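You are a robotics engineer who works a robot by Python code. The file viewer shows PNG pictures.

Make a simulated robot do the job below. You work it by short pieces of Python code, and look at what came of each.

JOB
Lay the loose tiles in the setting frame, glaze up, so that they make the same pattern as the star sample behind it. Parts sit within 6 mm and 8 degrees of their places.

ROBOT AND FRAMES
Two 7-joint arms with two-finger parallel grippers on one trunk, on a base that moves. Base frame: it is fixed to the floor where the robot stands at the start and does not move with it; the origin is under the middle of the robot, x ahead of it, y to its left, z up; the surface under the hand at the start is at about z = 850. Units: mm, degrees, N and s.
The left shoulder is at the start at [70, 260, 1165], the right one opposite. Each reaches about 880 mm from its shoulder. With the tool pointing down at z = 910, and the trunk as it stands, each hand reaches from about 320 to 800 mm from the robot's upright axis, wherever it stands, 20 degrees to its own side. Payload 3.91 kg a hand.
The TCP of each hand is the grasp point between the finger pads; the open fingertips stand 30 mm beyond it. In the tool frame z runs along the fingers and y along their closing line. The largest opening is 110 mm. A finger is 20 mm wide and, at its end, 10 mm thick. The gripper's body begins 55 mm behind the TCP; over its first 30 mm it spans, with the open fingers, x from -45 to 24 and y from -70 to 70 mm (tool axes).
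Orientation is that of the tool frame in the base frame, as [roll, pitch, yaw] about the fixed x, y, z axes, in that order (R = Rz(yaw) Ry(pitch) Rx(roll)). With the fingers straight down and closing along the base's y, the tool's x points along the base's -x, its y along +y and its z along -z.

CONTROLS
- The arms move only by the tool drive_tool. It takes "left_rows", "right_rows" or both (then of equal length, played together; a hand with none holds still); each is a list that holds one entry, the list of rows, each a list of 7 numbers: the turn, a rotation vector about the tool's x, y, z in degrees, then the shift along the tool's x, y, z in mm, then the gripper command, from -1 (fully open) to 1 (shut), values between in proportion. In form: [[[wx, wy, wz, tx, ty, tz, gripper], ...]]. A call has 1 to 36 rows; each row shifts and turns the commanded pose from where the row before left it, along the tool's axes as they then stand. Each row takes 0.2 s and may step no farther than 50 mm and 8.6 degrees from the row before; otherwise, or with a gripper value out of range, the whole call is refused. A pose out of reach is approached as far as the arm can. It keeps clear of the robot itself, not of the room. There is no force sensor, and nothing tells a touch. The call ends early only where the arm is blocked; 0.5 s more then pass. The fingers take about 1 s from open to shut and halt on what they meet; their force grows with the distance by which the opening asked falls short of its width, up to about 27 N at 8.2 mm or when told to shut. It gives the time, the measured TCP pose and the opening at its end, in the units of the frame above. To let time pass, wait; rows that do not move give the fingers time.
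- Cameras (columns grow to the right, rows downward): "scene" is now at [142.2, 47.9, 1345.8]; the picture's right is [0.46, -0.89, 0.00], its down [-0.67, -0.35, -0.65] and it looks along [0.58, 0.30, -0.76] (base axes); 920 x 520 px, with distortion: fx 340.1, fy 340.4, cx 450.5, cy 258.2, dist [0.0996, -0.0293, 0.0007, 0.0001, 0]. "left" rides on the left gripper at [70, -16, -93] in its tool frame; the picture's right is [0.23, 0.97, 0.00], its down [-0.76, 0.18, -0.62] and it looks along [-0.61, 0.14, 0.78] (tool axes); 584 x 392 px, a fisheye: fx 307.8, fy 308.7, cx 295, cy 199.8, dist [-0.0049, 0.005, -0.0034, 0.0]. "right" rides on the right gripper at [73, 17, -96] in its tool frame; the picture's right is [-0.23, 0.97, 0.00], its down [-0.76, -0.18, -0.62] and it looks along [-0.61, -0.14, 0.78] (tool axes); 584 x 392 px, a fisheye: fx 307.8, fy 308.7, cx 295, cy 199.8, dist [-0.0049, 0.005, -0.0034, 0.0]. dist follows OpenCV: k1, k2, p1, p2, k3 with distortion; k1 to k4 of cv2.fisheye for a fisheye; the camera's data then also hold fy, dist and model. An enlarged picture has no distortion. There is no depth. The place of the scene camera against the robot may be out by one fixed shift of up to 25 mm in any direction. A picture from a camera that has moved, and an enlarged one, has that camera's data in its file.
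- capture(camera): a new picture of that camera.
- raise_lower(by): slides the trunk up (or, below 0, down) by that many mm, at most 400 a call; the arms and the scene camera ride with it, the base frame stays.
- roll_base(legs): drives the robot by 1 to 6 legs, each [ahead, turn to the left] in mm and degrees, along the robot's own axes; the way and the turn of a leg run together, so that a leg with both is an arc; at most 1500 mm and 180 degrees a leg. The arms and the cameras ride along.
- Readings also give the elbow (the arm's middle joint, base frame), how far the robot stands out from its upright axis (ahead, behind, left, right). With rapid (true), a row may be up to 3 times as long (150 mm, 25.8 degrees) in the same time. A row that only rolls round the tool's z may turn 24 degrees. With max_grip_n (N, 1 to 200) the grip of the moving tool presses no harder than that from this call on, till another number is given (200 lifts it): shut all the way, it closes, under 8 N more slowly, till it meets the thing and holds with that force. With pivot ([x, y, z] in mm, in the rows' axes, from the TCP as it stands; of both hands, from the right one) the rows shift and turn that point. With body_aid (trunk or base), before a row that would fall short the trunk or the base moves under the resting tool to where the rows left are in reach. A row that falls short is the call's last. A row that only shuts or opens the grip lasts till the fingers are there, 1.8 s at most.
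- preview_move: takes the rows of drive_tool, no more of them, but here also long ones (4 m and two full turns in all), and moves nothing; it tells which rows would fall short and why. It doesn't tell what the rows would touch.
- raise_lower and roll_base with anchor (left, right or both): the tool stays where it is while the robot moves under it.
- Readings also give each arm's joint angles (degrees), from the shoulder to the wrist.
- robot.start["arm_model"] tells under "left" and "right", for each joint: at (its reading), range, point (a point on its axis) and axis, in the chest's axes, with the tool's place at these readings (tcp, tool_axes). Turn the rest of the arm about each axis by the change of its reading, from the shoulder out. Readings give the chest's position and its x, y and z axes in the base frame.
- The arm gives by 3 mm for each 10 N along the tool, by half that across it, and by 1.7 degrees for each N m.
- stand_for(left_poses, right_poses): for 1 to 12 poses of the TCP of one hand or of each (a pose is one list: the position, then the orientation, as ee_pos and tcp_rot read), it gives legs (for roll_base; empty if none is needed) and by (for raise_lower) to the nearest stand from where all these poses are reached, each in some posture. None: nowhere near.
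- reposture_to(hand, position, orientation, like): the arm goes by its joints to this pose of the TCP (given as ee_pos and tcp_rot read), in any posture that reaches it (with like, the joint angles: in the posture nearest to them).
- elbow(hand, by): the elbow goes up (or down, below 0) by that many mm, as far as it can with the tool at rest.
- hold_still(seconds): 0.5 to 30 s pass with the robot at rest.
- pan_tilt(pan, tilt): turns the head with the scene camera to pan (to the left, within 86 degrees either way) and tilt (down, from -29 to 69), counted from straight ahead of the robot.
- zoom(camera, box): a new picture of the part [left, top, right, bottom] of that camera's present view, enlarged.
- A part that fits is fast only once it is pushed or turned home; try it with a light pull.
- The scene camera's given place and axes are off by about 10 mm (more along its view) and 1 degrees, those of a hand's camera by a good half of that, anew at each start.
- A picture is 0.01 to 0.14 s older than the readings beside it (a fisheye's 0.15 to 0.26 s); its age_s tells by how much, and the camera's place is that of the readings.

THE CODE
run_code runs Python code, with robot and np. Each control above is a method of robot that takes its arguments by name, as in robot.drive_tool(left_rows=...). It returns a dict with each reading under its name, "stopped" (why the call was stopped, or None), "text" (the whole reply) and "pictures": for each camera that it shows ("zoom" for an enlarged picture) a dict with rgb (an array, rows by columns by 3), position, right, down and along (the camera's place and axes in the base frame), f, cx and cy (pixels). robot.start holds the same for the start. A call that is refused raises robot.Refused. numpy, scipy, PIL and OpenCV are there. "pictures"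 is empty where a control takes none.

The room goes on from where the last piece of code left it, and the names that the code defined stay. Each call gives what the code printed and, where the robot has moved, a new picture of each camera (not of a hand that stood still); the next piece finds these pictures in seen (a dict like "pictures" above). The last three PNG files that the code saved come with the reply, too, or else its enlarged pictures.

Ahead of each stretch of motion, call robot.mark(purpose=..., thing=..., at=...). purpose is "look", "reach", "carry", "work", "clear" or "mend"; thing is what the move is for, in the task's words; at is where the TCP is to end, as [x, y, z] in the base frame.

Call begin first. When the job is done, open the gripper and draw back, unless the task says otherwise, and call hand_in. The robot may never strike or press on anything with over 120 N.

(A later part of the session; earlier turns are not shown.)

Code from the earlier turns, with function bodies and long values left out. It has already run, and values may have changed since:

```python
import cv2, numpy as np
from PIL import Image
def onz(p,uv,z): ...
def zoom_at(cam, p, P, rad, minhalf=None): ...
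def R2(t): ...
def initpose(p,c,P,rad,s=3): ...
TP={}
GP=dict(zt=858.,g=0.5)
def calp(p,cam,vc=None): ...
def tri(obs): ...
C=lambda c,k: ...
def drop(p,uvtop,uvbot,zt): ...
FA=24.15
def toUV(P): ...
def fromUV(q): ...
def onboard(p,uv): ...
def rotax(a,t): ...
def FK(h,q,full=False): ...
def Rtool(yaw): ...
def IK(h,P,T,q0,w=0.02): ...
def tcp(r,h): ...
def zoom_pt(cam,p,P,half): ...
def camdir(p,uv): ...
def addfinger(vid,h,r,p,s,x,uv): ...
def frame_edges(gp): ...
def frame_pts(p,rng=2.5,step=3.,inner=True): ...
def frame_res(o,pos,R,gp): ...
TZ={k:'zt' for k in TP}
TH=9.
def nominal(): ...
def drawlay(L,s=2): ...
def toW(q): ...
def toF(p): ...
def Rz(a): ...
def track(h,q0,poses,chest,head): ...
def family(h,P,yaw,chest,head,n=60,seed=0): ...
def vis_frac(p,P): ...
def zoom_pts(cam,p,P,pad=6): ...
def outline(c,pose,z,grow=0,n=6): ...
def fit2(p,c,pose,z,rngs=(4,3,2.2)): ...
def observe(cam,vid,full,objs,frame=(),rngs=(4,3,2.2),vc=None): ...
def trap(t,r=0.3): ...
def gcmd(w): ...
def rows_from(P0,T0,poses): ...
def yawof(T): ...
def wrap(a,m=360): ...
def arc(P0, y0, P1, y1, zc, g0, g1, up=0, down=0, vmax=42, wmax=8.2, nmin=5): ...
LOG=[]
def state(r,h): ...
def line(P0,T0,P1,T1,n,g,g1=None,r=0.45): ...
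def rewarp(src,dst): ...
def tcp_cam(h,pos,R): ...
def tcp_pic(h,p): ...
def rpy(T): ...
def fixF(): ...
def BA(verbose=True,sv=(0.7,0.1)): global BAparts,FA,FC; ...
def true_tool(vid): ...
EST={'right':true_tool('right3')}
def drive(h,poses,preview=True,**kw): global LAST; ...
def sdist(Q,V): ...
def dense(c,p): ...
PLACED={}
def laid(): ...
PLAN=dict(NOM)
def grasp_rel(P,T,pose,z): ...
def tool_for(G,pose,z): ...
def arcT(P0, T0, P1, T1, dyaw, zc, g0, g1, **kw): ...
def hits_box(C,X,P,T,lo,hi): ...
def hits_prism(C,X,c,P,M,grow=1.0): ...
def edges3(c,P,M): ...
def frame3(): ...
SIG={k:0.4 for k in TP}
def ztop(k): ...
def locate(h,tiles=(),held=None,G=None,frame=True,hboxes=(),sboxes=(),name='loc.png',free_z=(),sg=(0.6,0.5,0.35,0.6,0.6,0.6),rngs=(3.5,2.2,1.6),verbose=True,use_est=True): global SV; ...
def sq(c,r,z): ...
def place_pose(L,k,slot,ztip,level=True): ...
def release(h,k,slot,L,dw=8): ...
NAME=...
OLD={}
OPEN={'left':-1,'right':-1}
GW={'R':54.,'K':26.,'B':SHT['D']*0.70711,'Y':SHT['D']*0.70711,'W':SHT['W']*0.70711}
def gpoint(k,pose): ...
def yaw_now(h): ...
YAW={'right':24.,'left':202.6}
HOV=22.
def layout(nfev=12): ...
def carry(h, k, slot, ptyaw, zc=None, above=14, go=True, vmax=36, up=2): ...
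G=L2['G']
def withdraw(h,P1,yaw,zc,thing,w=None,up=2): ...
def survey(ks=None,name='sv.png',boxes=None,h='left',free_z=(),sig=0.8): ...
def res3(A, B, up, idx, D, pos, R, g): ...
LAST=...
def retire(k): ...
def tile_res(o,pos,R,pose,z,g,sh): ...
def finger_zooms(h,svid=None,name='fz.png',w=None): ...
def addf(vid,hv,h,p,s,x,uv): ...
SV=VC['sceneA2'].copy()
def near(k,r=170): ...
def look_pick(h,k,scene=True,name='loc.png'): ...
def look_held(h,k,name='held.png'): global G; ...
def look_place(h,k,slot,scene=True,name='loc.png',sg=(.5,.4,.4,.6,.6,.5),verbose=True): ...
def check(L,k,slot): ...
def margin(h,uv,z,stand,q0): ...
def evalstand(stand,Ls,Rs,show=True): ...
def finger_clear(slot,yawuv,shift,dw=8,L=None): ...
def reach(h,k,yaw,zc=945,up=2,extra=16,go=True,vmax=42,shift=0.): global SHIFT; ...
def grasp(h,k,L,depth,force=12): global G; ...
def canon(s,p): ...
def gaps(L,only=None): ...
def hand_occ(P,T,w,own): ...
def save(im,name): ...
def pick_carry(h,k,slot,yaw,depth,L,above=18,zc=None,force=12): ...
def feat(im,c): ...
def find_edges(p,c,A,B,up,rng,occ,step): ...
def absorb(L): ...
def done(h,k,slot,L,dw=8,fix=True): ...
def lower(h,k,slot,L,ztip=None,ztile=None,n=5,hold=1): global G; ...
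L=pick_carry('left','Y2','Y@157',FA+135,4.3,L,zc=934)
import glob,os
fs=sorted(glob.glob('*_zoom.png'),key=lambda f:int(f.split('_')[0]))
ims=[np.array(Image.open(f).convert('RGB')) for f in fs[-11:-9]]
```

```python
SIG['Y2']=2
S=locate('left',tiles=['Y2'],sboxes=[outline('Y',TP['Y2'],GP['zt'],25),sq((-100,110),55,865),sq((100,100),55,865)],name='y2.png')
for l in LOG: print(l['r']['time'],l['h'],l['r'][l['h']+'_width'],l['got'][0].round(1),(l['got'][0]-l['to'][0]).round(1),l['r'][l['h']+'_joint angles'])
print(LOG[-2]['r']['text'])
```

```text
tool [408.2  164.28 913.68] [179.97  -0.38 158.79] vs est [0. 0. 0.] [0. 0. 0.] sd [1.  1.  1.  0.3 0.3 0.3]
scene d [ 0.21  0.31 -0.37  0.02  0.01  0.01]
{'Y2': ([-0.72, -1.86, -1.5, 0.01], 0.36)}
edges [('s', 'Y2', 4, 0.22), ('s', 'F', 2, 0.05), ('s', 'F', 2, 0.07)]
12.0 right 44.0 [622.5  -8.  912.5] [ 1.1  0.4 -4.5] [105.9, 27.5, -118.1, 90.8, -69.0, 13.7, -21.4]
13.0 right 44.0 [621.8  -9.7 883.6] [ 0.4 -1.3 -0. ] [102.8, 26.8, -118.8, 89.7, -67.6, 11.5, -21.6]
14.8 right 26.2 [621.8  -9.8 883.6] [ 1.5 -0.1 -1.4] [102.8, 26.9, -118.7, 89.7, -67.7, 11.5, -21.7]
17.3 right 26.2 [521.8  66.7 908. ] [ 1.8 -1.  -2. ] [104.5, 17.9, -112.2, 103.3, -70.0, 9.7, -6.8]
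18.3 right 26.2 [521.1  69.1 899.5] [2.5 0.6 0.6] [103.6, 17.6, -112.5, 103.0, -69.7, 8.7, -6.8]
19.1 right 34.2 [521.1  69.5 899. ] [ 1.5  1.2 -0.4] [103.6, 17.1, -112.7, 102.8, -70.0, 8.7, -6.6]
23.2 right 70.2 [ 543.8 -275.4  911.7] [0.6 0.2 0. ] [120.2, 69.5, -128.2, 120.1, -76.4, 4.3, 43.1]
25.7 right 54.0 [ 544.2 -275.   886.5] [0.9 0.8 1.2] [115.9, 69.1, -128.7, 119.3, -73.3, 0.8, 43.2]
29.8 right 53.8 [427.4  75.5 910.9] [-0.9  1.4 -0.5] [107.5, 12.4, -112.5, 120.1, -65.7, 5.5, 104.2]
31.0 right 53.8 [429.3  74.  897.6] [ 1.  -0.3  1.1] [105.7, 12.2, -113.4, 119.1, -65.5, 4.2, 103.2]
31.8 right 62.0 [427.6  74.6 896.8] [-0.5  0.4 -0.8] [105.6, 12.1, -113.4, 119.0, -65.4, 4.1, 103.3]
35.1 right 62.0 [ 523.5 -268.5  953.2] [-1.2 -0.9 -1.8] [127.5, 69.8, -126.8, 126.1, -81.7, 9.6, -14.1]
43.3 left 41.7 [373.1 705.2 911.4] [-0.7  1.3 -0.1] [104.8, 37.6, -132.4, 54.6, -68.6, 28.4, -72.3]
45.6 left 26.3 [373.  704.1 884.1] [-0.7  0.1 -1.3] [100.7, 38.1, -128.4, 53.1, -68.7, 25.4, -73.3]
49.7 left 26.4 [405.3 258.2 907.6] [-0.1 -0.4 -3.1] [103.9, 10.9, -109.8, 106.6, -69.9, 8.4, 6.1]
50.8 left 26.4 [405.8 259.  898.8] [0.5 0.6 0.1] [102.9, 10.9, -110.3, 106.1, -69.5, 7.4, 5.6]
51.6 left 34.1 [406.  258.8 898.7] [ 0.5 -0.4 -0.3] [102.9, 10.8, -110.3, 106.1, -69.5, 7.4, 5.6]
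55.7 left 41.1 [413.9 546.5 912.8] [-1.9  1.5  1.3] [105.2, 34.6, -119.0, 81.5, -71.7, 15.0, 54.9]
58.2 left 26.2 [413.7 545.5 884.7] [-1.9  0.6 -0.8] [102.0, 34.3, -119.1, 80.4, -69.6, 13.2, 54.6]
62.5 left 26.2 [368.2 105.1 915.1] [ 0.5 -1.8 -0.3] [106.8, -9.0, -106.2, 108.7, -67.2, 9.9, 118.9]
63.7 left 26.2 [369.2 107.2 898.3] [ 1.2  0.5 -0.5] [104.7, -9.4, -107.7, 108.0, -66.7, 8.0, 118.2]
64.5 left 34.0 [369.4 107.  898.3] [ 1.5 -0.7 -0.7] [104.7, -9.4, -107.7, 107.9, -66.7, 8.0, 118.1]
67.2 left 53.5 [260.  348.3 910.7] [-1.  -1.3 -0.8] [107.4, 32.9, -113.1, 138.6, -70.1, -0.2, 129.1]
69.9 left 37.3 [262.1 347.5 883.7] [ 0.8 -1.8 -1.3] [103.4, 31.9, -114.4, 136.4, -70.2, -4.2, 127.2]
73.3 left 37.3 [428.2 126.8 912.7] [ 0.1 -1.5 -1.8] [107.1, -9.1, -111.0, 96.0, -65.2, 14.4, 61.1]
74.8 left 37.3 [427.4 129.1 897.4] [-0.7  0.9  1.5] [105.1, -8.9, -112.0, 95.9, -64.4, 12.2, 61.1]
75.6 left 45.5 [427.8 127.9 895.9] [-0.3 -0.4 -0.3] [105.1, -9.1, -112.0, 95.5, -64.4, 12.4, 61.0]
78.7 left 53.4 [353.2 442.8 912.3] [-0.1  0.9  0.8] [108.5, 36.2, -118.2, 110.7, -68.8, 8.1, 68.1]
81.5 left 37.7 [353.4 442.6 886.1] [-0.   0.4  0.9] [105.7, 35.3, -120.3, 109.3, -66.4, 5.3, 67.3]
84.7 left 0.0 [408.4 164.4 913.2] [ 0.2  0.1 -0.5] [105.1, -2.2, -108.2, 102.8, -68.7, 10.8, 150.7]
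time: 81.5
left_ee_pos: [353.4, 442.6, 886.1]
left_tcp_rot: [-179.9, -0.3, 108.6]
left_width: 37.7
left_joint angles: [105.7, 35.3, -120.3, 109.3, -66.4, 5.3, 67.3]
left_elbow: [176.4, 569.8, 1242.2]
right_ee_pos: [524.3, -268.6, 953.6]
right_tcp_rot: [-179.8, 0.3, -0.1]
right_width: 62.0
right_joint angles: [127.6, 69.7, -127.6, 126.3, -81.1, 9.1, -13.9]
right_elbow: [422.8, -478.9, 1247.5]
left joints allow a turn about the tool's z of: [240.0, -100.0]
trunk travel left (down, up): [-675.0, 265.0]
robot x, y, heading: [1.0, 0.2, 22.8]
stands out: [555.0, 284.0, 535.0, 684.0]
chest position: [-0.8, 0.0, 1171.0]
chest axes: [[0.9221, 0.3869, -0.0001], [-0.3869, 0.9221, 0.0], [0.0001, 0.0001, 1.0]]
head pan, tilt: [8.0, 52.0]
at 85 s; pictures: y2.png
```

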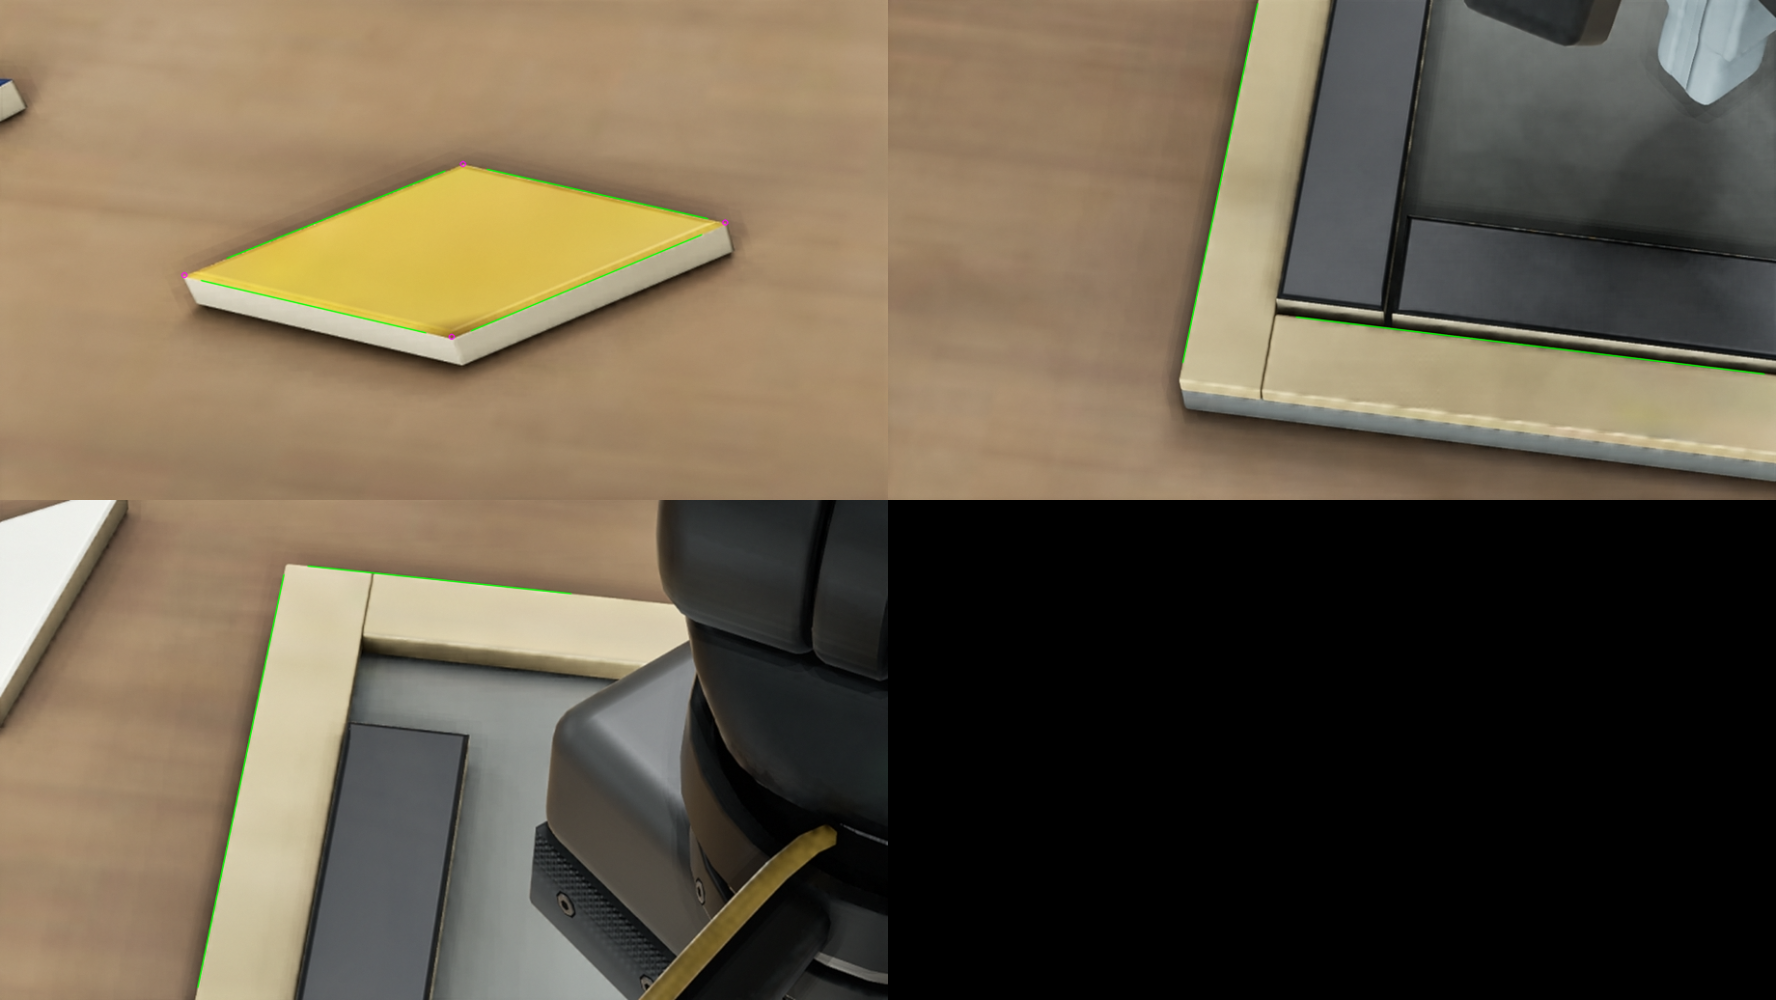

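```python
TP['Y2']=S['tiles']['Y2'][0]
for l in LOG:
    r=l['r']; h=l['h']; q=r[h+'_joint angles']; zfk=FK(h,q)[0][2]
    print(r['time'],h[0],'read',l['got'][0][2],'est',l['to'][0][2].round(1),'chest',r['chest position'],'fk',round(zfk+1169.5,1),'other',r[('left' if h=='right' else 'right')+'_ee_pos'][2],'trunk',r['trunk travel left (down, up)'])
```

```text
12.0 r read 912.5 est 917.0 chest [0.1, 0.6, 1169.6] fk 908.9 other 1129.8 trunk [-675.0, 265.0]
13.0 r read 883.6 est 883.6 chest [-0.0, 0.6, 1169.6] fk 880.2 other 1129.9 trunk [-675.0, 265.0]
14.8 r read 883.6 est 885.0 chest [-0.0, 0.7, 1169.6] fk 880.6 other 1129.9 trunk [-675.0, 265.0]
17.3 r read 908.0 est 910.0 chest [0.6, -0.4, 1167.2] fk 905.9 other 1129.9 trunk [-675.0, 265.0]
18.3 r read 899.5 est 898.9 chest [0.6, -0.3, 1167.2] fk 897.9 other 1129.8 trunk [-675.0, 265.0]
19.1 r read 899.0 est 899.4 chest [0.5, -0.4, 1167.2] fk 896.9 other 1129.9 trunk [-675.0, 265.0]
23.2 r read 911.7 est 911.7 chest [0.6, -0.3, 1168.8] fk 908.3 other 1130.8 trunk [-675.0, 265.0]
25.7 r read 886.5 est 885.3 chest [0.6, -0.3, 1168.8] fk 882.7 other 1130.8 trunk [-675.0, 265.0]
29.8 r read 910.9 est 911.4 chest [1.7, 1.4, 1170.2] fk 907.7 other 1130.7 trunk [-675.0, 265.0]
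31.0 r read 897.6 est 896.5 chest [1.4, 1.4, 1170.3] fk 893.5 other 1130.8 trunk [-675.0, 265.0]
31.8 r read 896.8 est 897.6 chest [1.7, 1.3, 1170.2] fk 892.9 other 1130.8 trunk [-675.0, 265.0]
35.1 r read 953.2 est 955.0 chest [0.1, -1.0, 1168.6] fk 950.7 other 1131.0 trunk [-675.0, 265.0]
43.3 l read 911.4 est 911.5 chest [0.2, -0.7, 1169.0] fk 908.0 other 953.5 trunk [-675.0, 265.0]
45.6 l read 884.1 est 885.4 chest [-0.0, -0.7, 1168.3] fk 882.0 other 953.6 trunk [-675.0, 265.0]
49.7 l read 907.6 est 910.7 chest [0.3, -0.7, 1168.6] fk 904.6 other 953.5 trunk [-675.0, 265.0]
50.8 l read 898.8 est 898.7 chest [0.3, -0.7, 1168.6] fk 895.8 other 953.5 trunk [-675.0, 265.0]
51.6 l read 898.7 est 899.0 chest [0.2, -0.9, 1168.6] fk 895.7 other 953.4 trunk [-675.0, 265.0]
55.7 l read 912.8 est 911.5 chest [0.2, -0.7, 1168.6] fk 910.2 other 953.5 trunk [-675.0, 265.0]
58.2 l read 884.7 est 885.5 chest [0.1, -0.7, 1168.6] fk 882.1 other 953.5 trunk [-675.0, 265.0]
62.5 l read 915.1 est 915.4 chest [-0.4, -0.6, 1168.3] fk 913.5 other 953.5 trunk [-675.0, 265.0]
63.7 l read 898.3 est 898.8 chest [-0.5, -0.6, 1168.3] fk 895.8 other 953.5 trunk [-675.0, 265.0]
64.5 l read 898.3 est 899.0 chest [-0.5, -0.7, 1168.3] fk 895.9 other 953.4 trunk [-675.0, 265.0]
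67.2 l read 910.7 est 911.5 chest [-0.3, -1.0, 1168.2] fk 907.9 other 953.3 trunk [-675.0, 265.0]
69.9 l read 883.7 est 885.0 chest [-0.5, -0.6, 1168.2] fk 882.0 other 953.5 trunk [-675.0, 265.0]
73.3 l read 912.7 est 914.5 chest [-0.3, -0.7, 1168.7] fk 910.1 other 953.4 trunk [-675.0, 265.0]
74.8 l read 897.4 est 895.9 chest [-0.5, -0.6, 1168.7] fk 893.4 other 953.5 trunk [-675.0, 265.0]
75.6 l read 895.9 est 896.2 chest [-0.5, -0.7, 1168.7] fk 893.6 other 953.4 trunk [-675.0, 265.0]
78.7 l read 912.3 est 911.5 chest [1.2, -0.8, 1168.7] fk 909.0 other 953.6 trunk [-675.0, 265.0]
81.5 l read 886.1 est 885.2 chest [-0.8, 0.0, 1171.0] fk 880.3 other 953.6 trunk [-675.0, 265.0]
84.7 l read 913.2 est 913.7 chest [0.2, -0.2, 1167.3] fk 910.3 other 953.5 trunk [-675.0, 265.0]
at 85 s; pictures: none, as the robot has not moved
```

```python
EST['left']=(L['P'],L['T']); absorb(L)
poses=reach('left','Y2',TP['Y2'][2]-22.5,shift=3.,zc=930,up=0,extra=13,go=False)
P1=poses[-1][0]; robot.mark(purpose='mend',thing=NAME['Y'],at=[float(x) for x in P1-[0,0,HOV+5]])
drive('left',poses); YAW['left']=TP['Y2'][2]-22.5; OPEN['left']=poses[-1][2]; SHIFT=3.
def look_pick(h,k,scene=True,name='loc.png'):
    SIG[k]=0.5; pf=calp(robot.capture(camera=h)['pictures'][h],h); P,T=EST[h]; oc=hand_occ(P,T,LAST[h+'_width'],True); vs=[]
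    for j in near(k,300):
        X=outline(j[0],TP[j],GP['zt']); fr=(vis_frac(pf,X)&~oc(pf['position'],X)).mean()
        if fr>0.6: vs.append((np.linalg.norm(TP[j][:2]-P[:2]),j))
    vs=[j for _,j in sorted(vs)[:3]]
    if k[0]=='K':
        X=outline('K',TP[k],GP['zt'],10,12); x=(X-P)@T[:,0]; hb=[X[(x>20)],X[(x<35)&(x>-75)]]
    else: hb=[outline(k[0],TP[k],GP['zt'],10)]
    hb+=[outline(j[0],TP[j],GP['zt'],8) for j in vs]
    L=locate(h,tiles=[k]+vs,frame=False,hboxes=hb,name=name)
    print('z: fit',L['P'][2].round(1),'reading',LAST[h+'_ee_pos'][2],'picture',tcp_pic(h,robot.capture(camera=h)['pictures'][h])[0][2].round(1),'joints',round(FK(h,LAST[h+'_joint angles'])[0][2]+1169.5+2.9,1))
    return L
L=look_pick('left','Y2')
```

```text
12 rows; left pos [350.3 440.6 910.7] rot [-179.9, 0.1, 107.3] w 50.5 q [111.9, 34.7, -124.2, 111.5, -63.9, 9.3, 68.0] t 87.3 stopped None err [-2.5  0.2 -0.8] [-0.12  0.07  0.55]
tool [351.84 440.44 911.18] [-180.      0.12  107.1 ] vs est [-0.93  0.06 -0.28] [-0.11 -0.03  0.35] sd [0.39 0.36 0.33 0.09 0.07 0.08]
{'Y2': ([-0.01, 0.15, -0.05, 0.05], 0.36), 'B1': ([-0.28, 0.03, 0.08, -0.04], 0.35)}
edges [('l', 'Y2', 4, 0.18), ('l', 'B1', 4, 0.05)]
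z: fit 911.2 reading 910.7 picture 911.4 joints 911.5
at 87 s; pictures: scene, left, loc.png
```

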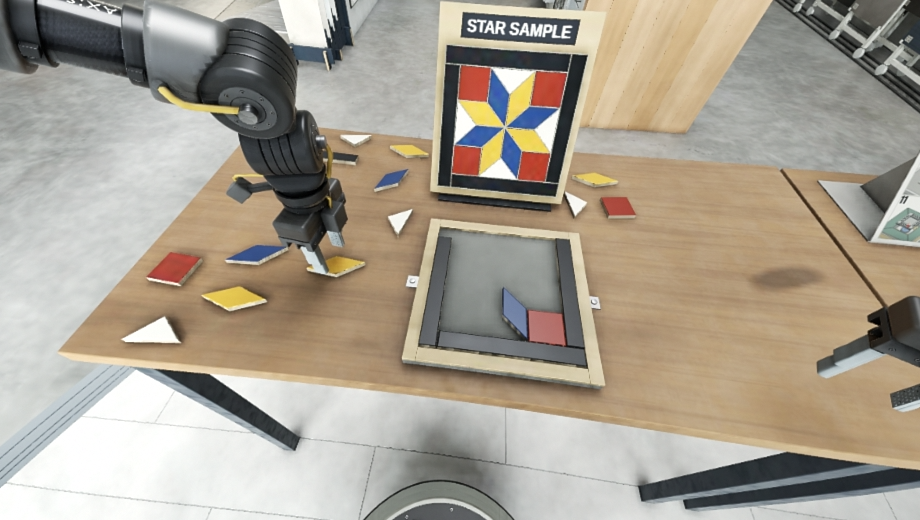

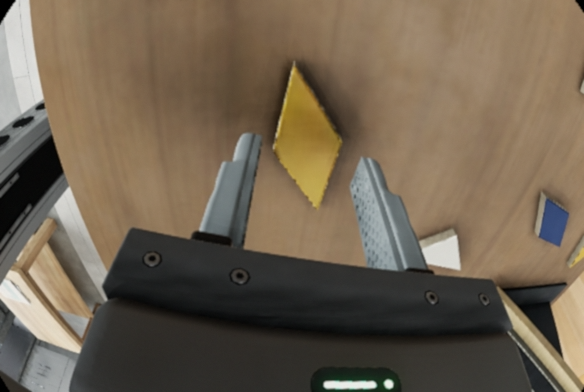

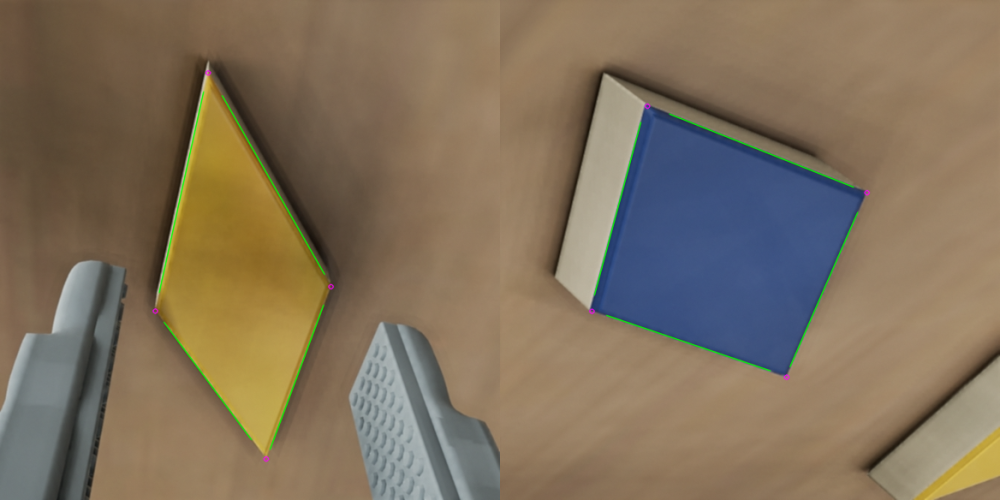

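```python
MEND=False
def grasp(h,k,L,depth,force=12):
    global G
    EST[h]=(L['P'],L['T']); TP[k]=L['tiles'][k][0]; y0=yaw_now(h)
    offs={'R':[0,90],'K':[0],'W':[90],'B':[22.5,-22.5],'Y':[22.5,-22.5]}[k[0]]
    yaw=y0+min((wrap(TP[k][2]+o-y0,180) for o in offs),key=abs); assert abs(yaw-y0)<4
    P1=np.r_[gpoint(k,TP[k])+R2(yaw)@[SHIFT,0],GP['zt']+30-depth]; T1=Rtool(yaw)
    poses=line(*EST[h],P1,T1,4,OPEN[h]); poses+=[poses[-1]]+[(P1,T1,1.0)]*3
    robot.mark(purpose='mend' if MEND else 'reach',thing=NAME[k[0]],at=[float(x) for x in P1])
    drive(h,poses,preview=False,max_grip_n=force); OPEN[h]=1.0; YAW[h]=yaw
    G=grasp_rel(P1,T1,TP[k],GP['zt']); print('width',LAST[h+'_width'],'expected',round(GW[k[0]],1),'joints z',round(FK(h,LAST[h+'_joint angles'])[0][2]+1169.5+2.9,1))
MEND=True; grasp('left','Y2',L,5.0,14); MEND=False
H=look_held('left','Y2')
zp=zoom_pts('scene',calp(robot.capture(camera='scene')['pictures']['scene'],'scene',SV),outline('Y',TP['Y2'],GP['zt'],12)); save(zp['rgb'],'g.png')
```

```text
8 rows; left pos [351.9 440.5 884. ] rot [-179.9, 0.1, 106.8] w 37.1 q [108.4, 34.3, -124.6, 110.2, -62.5, 6.4, 66.9] t 89.9 stopped None err [-0.9 -0.  -0.5] [-0.12  0.07  0.1 ]
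width 37.1 expected 37.6 joints z 885.1
held d [ 0.39 -0.21 -0.67  0.04 -0.15 -0.22] depth 5.67 edges 4
at 90 s; pictures: scene, left, held.png, g.png
```

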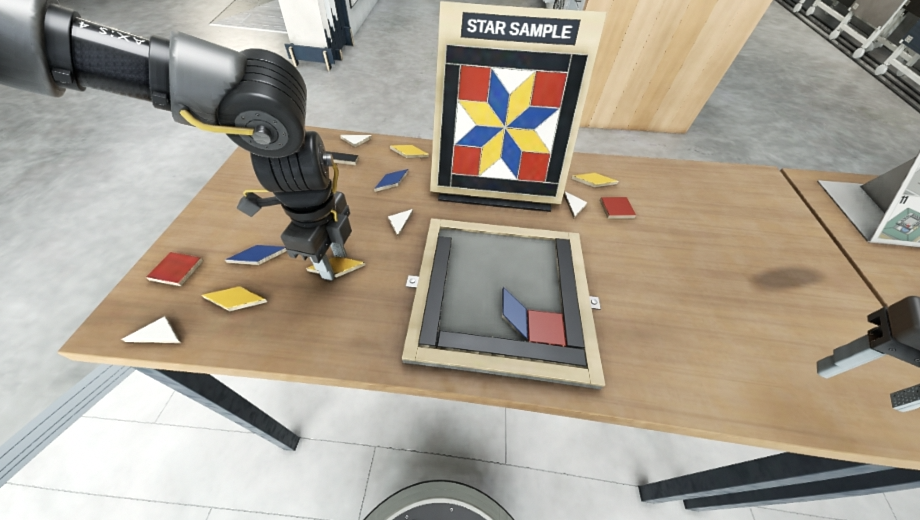

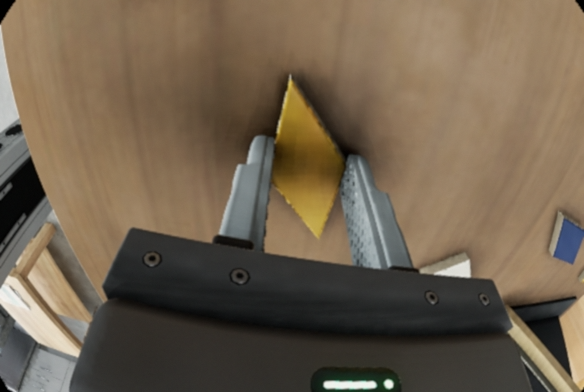

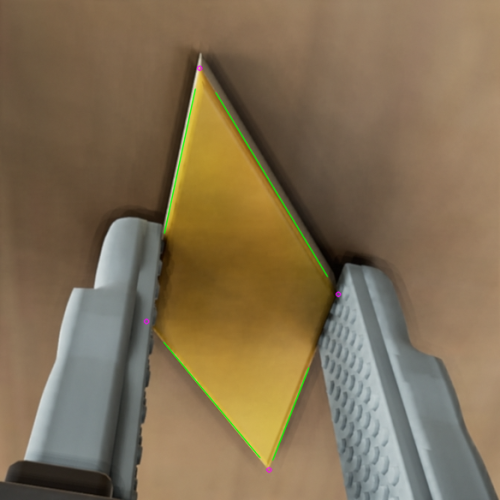

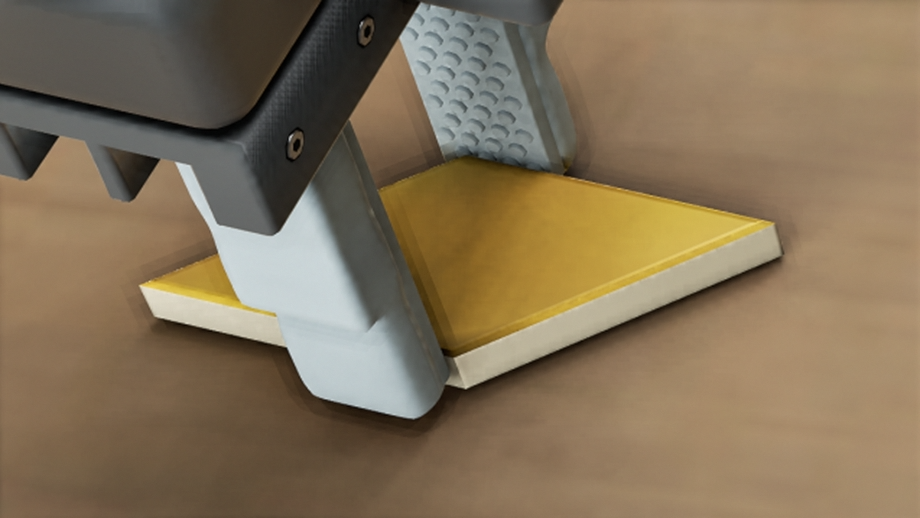

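```python
carry('left','Y2','Y@157',FA+135,above=18,vmax=40,zc=934)
assert abs(LAST['left_width']-GW['Y'])<2
L=look_place('left','Y2','Y@157'); check(L,'Y2','Y@157')
```

```text
15 rows; left pos [408.3 164.2 914.2] rot [-179.8, -0.4, 158.6] w 0.3 q [105.0, -2.1, -108.2, 102.9, -68.7, 10.8, 150.4] t 93.4 stopped None err [-0.5  0.2  0.6] [-0.13  0.32 -0.12]
Traceback (most recent call last):
  File "code62", line 3, in <module>
    assert abs(LAST['left_width']-GW['Y'])<2
           ^^^^^^^^^^^^^^^^^^^^^^^^^^^^^^^^^
AssertionError
at 93 s; pictures: scene, left
```

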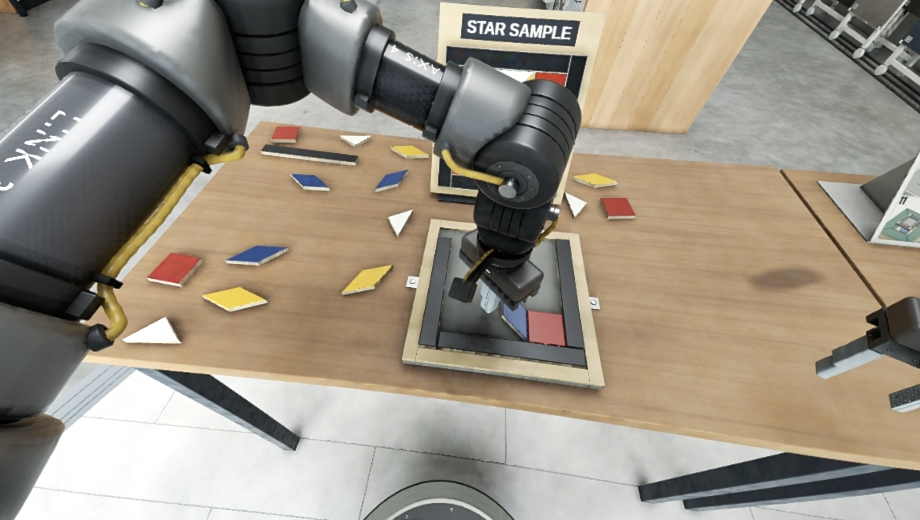

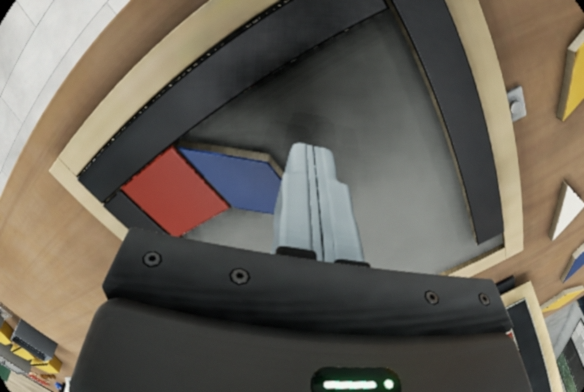

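```python
pf=calp(robot.capture(camera='scene')['pictures']['scene'],'scene',SV); X=onz(pf,[367,279],GP['zt'])[0]
zp=calp(zoom_at('scene',pf,X,62),'scene',SV); save(zp['rgb'],'y2.png')
TP['Y2']=initpose(zp,'Y',X,62,2); SIG['Y2']=2
S=locate('left',tiles=['Y2'],sboxes=[outline('Y',TP['Y2'],GP['zt'],25),sq((-100,110),55,865),sq((100,100),55,865)],name=None)
TP['Y2']=S['tiles']['Y2'][0]; print(TP['Y2'],toF(TP['Y2']))
L=locate('left',tiles=list(PLACED.values()),hboxes=[[100,120,300,260],[380,20,540,280],[60,10,300,180]],name=None,verbose=False); EST['left']=(L['P'],L['T'])
fzl=finger_zooms('left',None,'fzl.png')
```

```text
tool [408.8  164.03 913.6 ] [179.96  -0.15 158.72] vs est [0. 0. 0.] [0. 0. 0.] sd [1.  1.  1.  0.3 0.3 0.3]
scene d [ 0.21  0.3  -0.47  0.02  0.01  0.  ]
{'Y2': ([0.24, -0.14, -1.2, 0.02], 0.33)}
edges [('s', 'Y2', 4, 0.24), ('s', 'F', 2, 0.05), ('s', 'F', 2, 0.1)]
[361.90523045 373.27303129 157.80438315] [ -6.10447167 232.30126175 133.6659878 ]
-1 -1 [240. 389.]
-1 1 [306. 165.]
1 -1 [270. 394.]
1 1 [339. 172.]
at 93 s; pictures: y2.png, fzl.png
```

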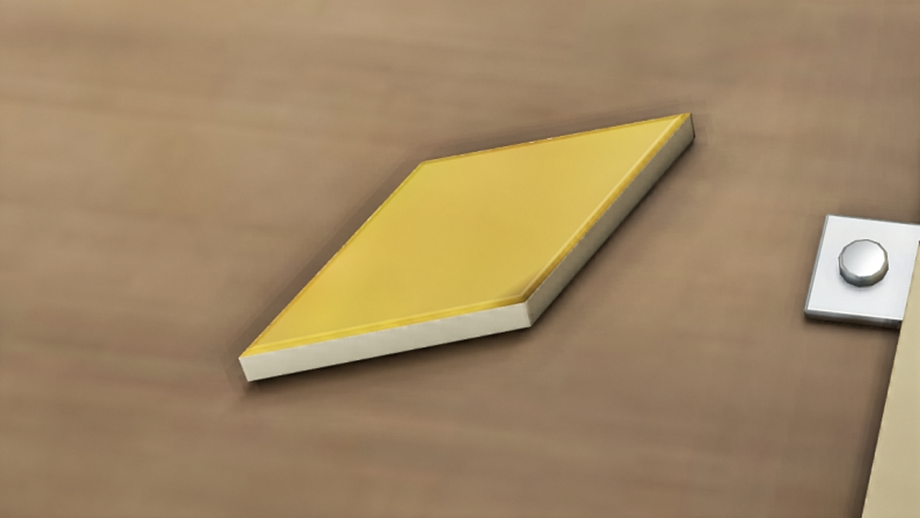

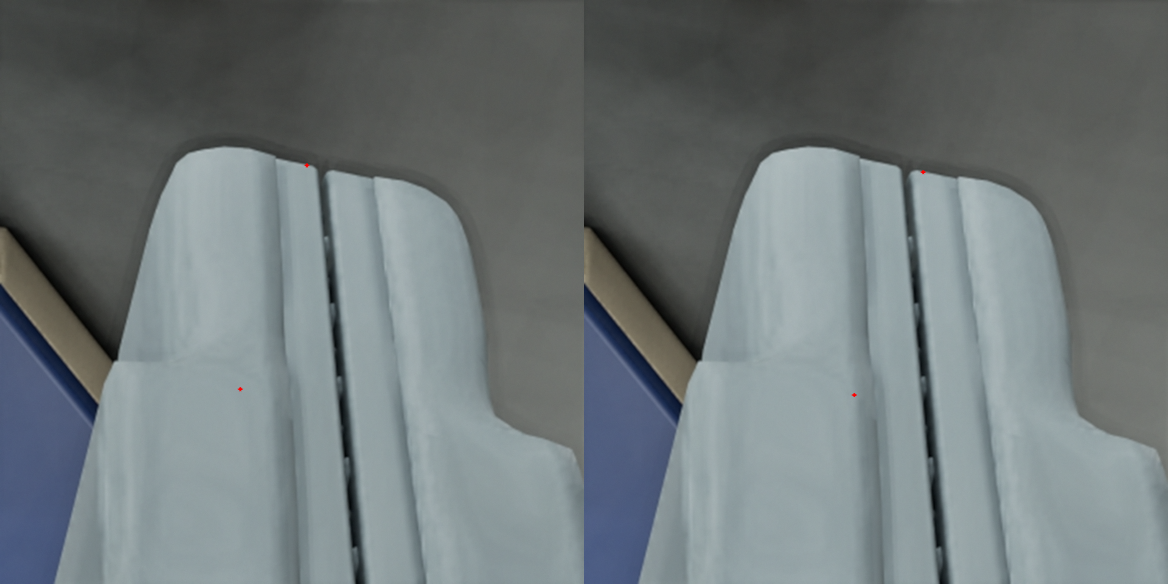

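```python
yaw=TP['Y2'][2]+22.5
poses=reach('left','Y2',yaw,shift=0.,zc=928,up=0,extra=13,go=False)
P1=poses[-1][0]; robot.mark(purpose='mend',thing=NAME['Y'],at=[float(x) for x in P1-[0,0,HOV+5]])
drive('left',poses); YAW['left']=yaw; OPEN['left']=poses[-1][2]; SHIFT=0.
L=look_pick('left','Y2',name=None)
MEND=True; grasp('left','Y2',L,4.6,12); MEND=False
H=look_held('left','Y2',None); G0=dict(G)
P,T=EST['left']
drive('left',[(P+[0,0,3],T,1.),(P+[0,0,8],T,1.),(P+[0,0,10],T,1.)]+[(P+[0,0,10],T,1.)]*4,preview=False)
H=locate('left',held='Y2',G=G0,frame=False,hboxes=[outline('Y',TP['Y2'],GP['zt']+10,10)],sboxes=[outline('Y',TP['Y2'],GP['zt']+10,14)],sg=(1,1,2,3,3,2),name='held.png')
```

```text
10 rows; left pos [360.6 374.9 911.2] rot [179.9, -0.2, -179.5] w 51.0 q [106.2, 28.7, -113.7, 114.3, -70.1, 6.7, 151.5] t 95.6 stopped None err [-1.3  1.6 -0.3] [0.1 0.2 0.2]
tool [361.27 374.81 911.15] [ 179.89   -0.3  -179.65] vs est [-0.64  1.53 -0.32] [0.11 0.3  0.05] sd [0.35 0.38 0.33 0.08 0.09 0.08]
{'Y2': ([-0.21, 0.22, -0.03, 0.05], 0.35), 'B3': ([0.07, -0.14, -0.02, -0.04], 0.35)}
edges [('l', 'Y2', 4, 0.17), ('l', 'B3', 4, 0.07)]
z: fit 911.1 reading 911.2 picture 912.0 joints 910.5
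8 rows; left pos [360.8 372.6 885.3] rot [-179.9, 0.5, -179.6] w 37.4 q [103.8, 28.1, -115.8, 113.8, -67.4, 3.2, 151.3] t 98.1 stopped None err [-0.9 -0.9  0.4] [-0.1  -0.5   0.12]
width 37.4 expected 37.6 joints z 884.9
held d [-0.08 -0.26 -0.11  0.03 -0.03  0.29] depth 4.71 edges 3
7 rows; left pos [361.  372.5 893.8] rot [-179.8, 0.5, -179.6] w 37.4 q [104.8, 28.3, -115.2, 114.2, -68.1, 4.3, 151.6] t 99.6 stopped None err [-0.7 -1.  -1.1] [-0.2  -0.5   0.12]
tool [361.36 371.86 895.08] [-179.98    0.51 -179.79] vs est [-0.33 -1.64  0.21] [-0.02 -0.51 -0.07] sd [0.7  0.72 0.85 0.1  0.1  0.1 ]
scene d [ 0.17 -0.2  -0.06  0.02  0.01  0.  ]
held d [ 0.19 -0.1  -0.4   0.52  0.13  0.17] sd [0.43 0.37 1.03 0.72 1.01 0.51] uv [ -7.23 230.85] ang 133.11 bottom above floor -1.08 tilt [-0.14  0.68] depth 5.11
{}
edges [('l', 'Y2', 3, 0.04), ('s', 'Y2', 2, 0.04)]
at 100 s; pictures: scene, left, held.png
```

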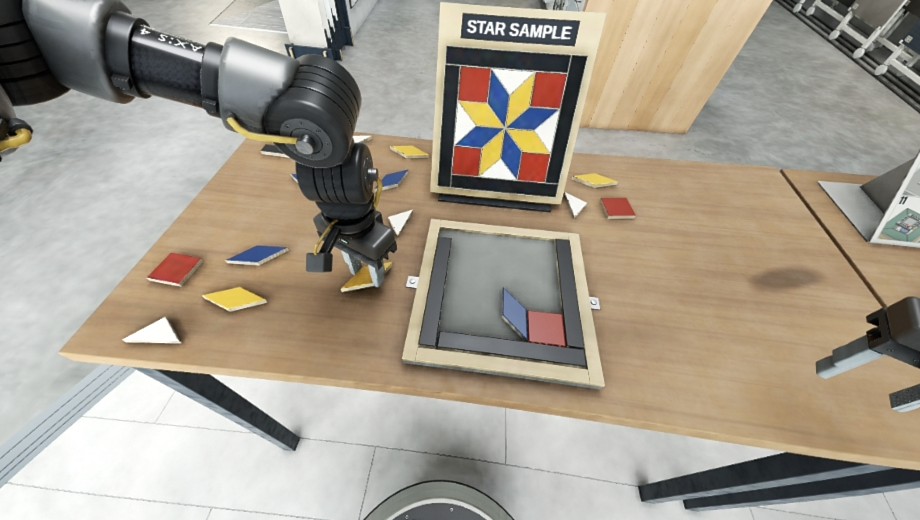

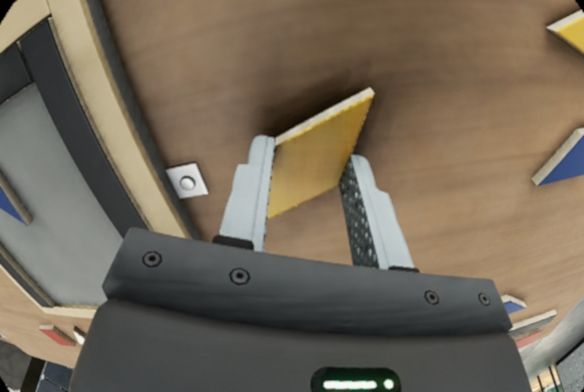

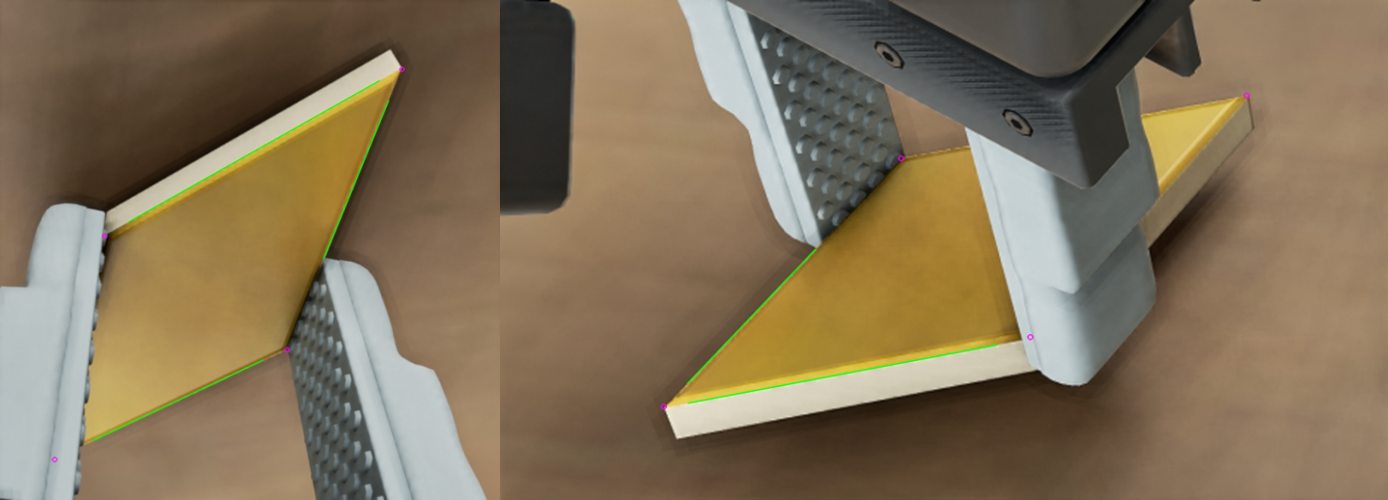

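```python
G=G0; EST['left']=(H['P'],H['T']); layout()
carry('left','Y2','Y@247',FA+90,above=18,vmax=34,zc=930,up=1)
assert abs(LAST['left_width']-GW['Y'])<2
L=look_place('left','Y2','Y@247'); check(L,'Y2','Y@247')
```

```text
15 rows; left pos [465.4 112.  915.6] rot [-179.7, -0.1, 114.3] w 37.4 q [108.0, -13.7, -114.1, 85.0, -63.0, 20.1, 101.2] t 102.9 stopped None err [1.2 0.7 1. ] [-0.07  0.33  0.03]
tool [464.77 112.6  915.41] [-179.55   -0.08  114.1 ] vs est [0.57 1.28 0.86] [-0.15  0.46 -0.17] sd [0.14 0.16 0.13 0.07 0.06 0.05]
scene d [ 0.18  0.05 -0.2   0.   -0.01 -0.  ]
held d [-0.07 -0.03  0.05  0.32  0.03  0.03] sd [0.15 0.14 0.34 0.44 0.41 0.22] uv [-19.32 -47.76] ang 67.14 bottom above floor 18.82 tilt [ 0.81 -0.08] depth 4.66
{'K4': ([0.07, -0.02, 0.03, 0.03], 0.19), 'R4': ([0.04, -0.24, 0.04, 0.05], 0.11), 'K2': ([0.04, -0.13, -0.02, 0.01], 0.15), 'K3': ([-0.08, -0.07, -0.03, -0.02], 0.15), 'B4': ([0.02, 0.48, 0.24, -0.12], 0.13)}
edges [('l', 'K4', 1, 0.1), ('l', 'R4', 1, 0.06), ('l', 'B4', 4, 0.27), ('l', 'Y2', 3, 0.08), ('l', 'R4', 1, 0.05), ('l', 'B4', 4, 0.27), ('l', 'Y2', 2, 0.02), ('l', 'K4', 1, 0.05), ('l', 'Y2', 2, 0.03), ('l', 'F', 1, 0.09), ('l', 'R4', 2, 0.09), ('l', 'K3', 2, 0.16), ('l', 'B4', 2, 0.24), ('l', 'F', 1, 0.18), ('l', 'K4', 2, 0.04), ('l', 'F', 1, 0.1), ('s', 'K2', 3, 0.08), ('s', 'K3', 2, 0.05), ('s', 'F', 2, 0.07), ('s', 'K2', 3, 0.07), ('s', 'F', 2, 0.07), ('s', 'K4', 1, 0.02), ('s', 'R4', 4, 0.39), ('s', 'K3', 3, 0.09), ('s', 'B4', 2, 0.3), ('s', 'F', 2, 0.09), ('s', 'F', 1, 0.06)]
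off plan [ 0.8   0.89 -0.21] gaps {'B@202': 2.0, 'R@225': 2.9, 'K@270': 4.2} tip over tile tops 14.15 underside 18.82
at 103 s; pictures: scene, left, loc.png
```

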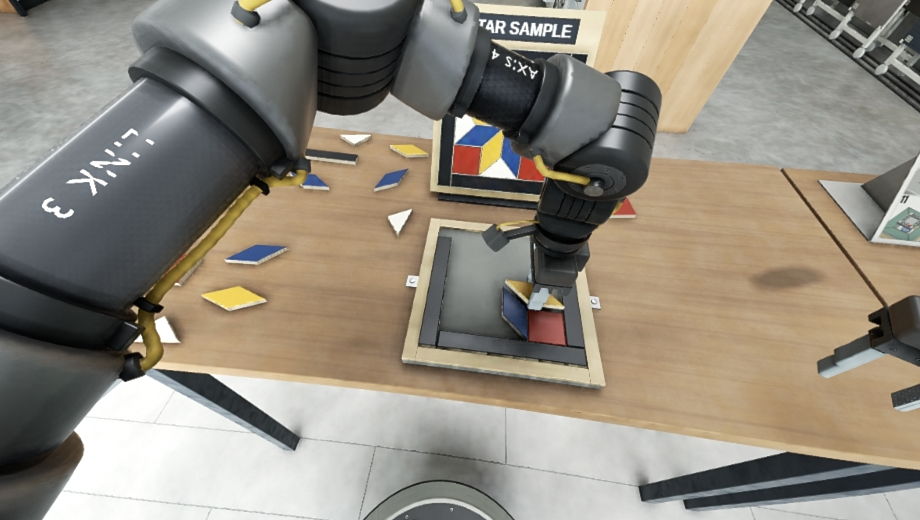

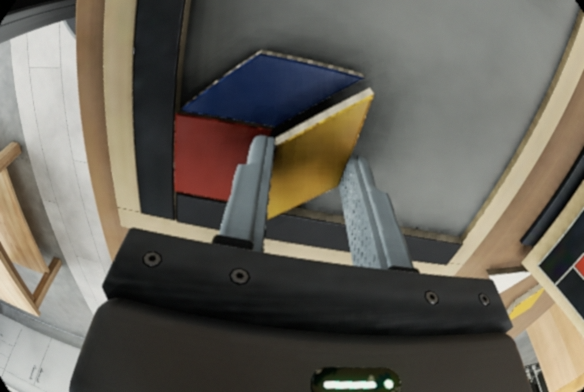

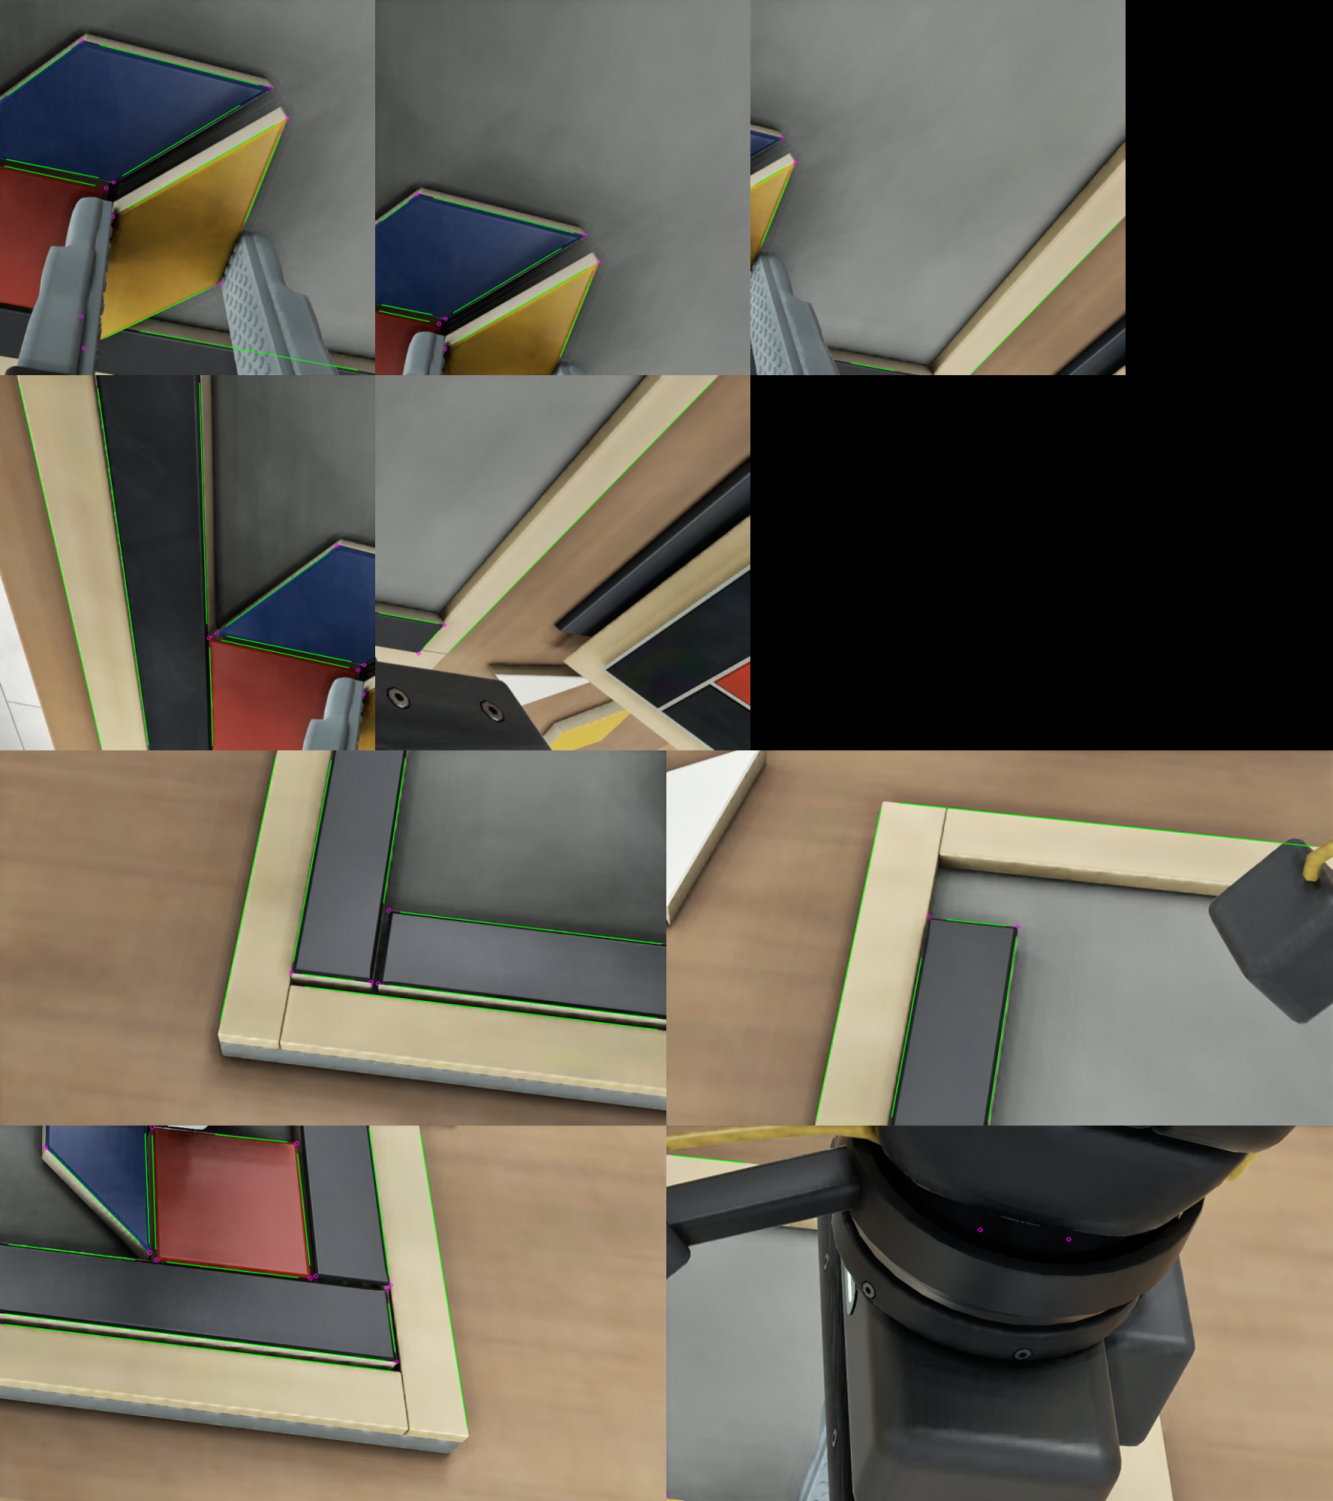

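```python
absorb(L); layout()
CLR=1.1
lower('left','Y2','Y@247',L,ztip=GP['zf']+TH+CLR)
L=look_place('left','Y2','Y@247',sg=(.3,.2,.3,.5,.5,.3),scene=False); check(L,'Y2','Y@247')
zp=zoom_pts('scene',calp(robot.capture(camera='scene')['pictures']['scene'],'scene',SV),sq((-35,-45),35,872)); save(zp['rgb'],'g.png')
```

```text
6 rows; left pos [463.9 110.2 903. ] rot [179.7, -0.2, 114.9] w 37.4 q [106.6, -14.1, -114.6, 85.0, -62.8, 18.2, 102.1] t 104.7 stopped None err [-0.2 -1.3  0.6] [ 0.31 -0.19  0.47]
tool [463.79 110.09 902.67] [179.87  -0.18 114.67] vs est [-0.26 -1.38  0.31] [ 0.21 -0.04  0.24] sd [0.16 0.19 0.15 0.07 0.07 0.06]
held d [ 0.09  0.02  0.01  0.11 -0.03  0.06] sd [0.12 0.11 0.24 0.38 0.33 0.18] uv [-20.96 -49.53] ang 67.65 bottom above floor 6.06 tilt [ 0.34 -0.14] depth 4.65
{'K4': ([-0.01, 0.02, -0.01, -0.01], 0.24), 'R4': ([-0.07, 0.03, -0.03, -0.0], 0.16), 'K2': ([0.0, -0.0, 0.0, -0.0], 0.25), 'K3': ([-0.03, -0.01, 0.02, -0.02], 0.24), 'B4': ([0.04, 0.09, -0.17, -0.02], 0.16)}
edges [('l', 'K4', 1, 0.04), ('l', 'R4', 1, 0.07), ('l', 'B4', 3, 0.27), ('l', 'Y2', 3, 0.06), ('l', 'R4', 1, 0.08), ('l', 'B4', 3, 0.1), ('l', 'Y2', 2, 0.04), ('l', 'K4', 1, 0.05), ('l', 'B4', 1, 0.03), ('l', 'Y2', 2, 0.04), ('l', 'F', 1, 0.09), ('l', 'R4', 2, 0.04), ('l', 'K3', 2, 0.22), ('l', 'B4', 2, 0.24), ('l', 'F', 1, 0.03), ('l', 'K4', 1, 0.02), ('l', 'F', 1, 0.11)]
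off plan [-0.73 -0.98  0.18] gaps {'B@202': 2.2, 'R@225': 1.7, 'K@270': 2.3} tip over tile tops 1.41 underside 6.06
at 105 s; pictures: scene, left, loc.png, g.png
```

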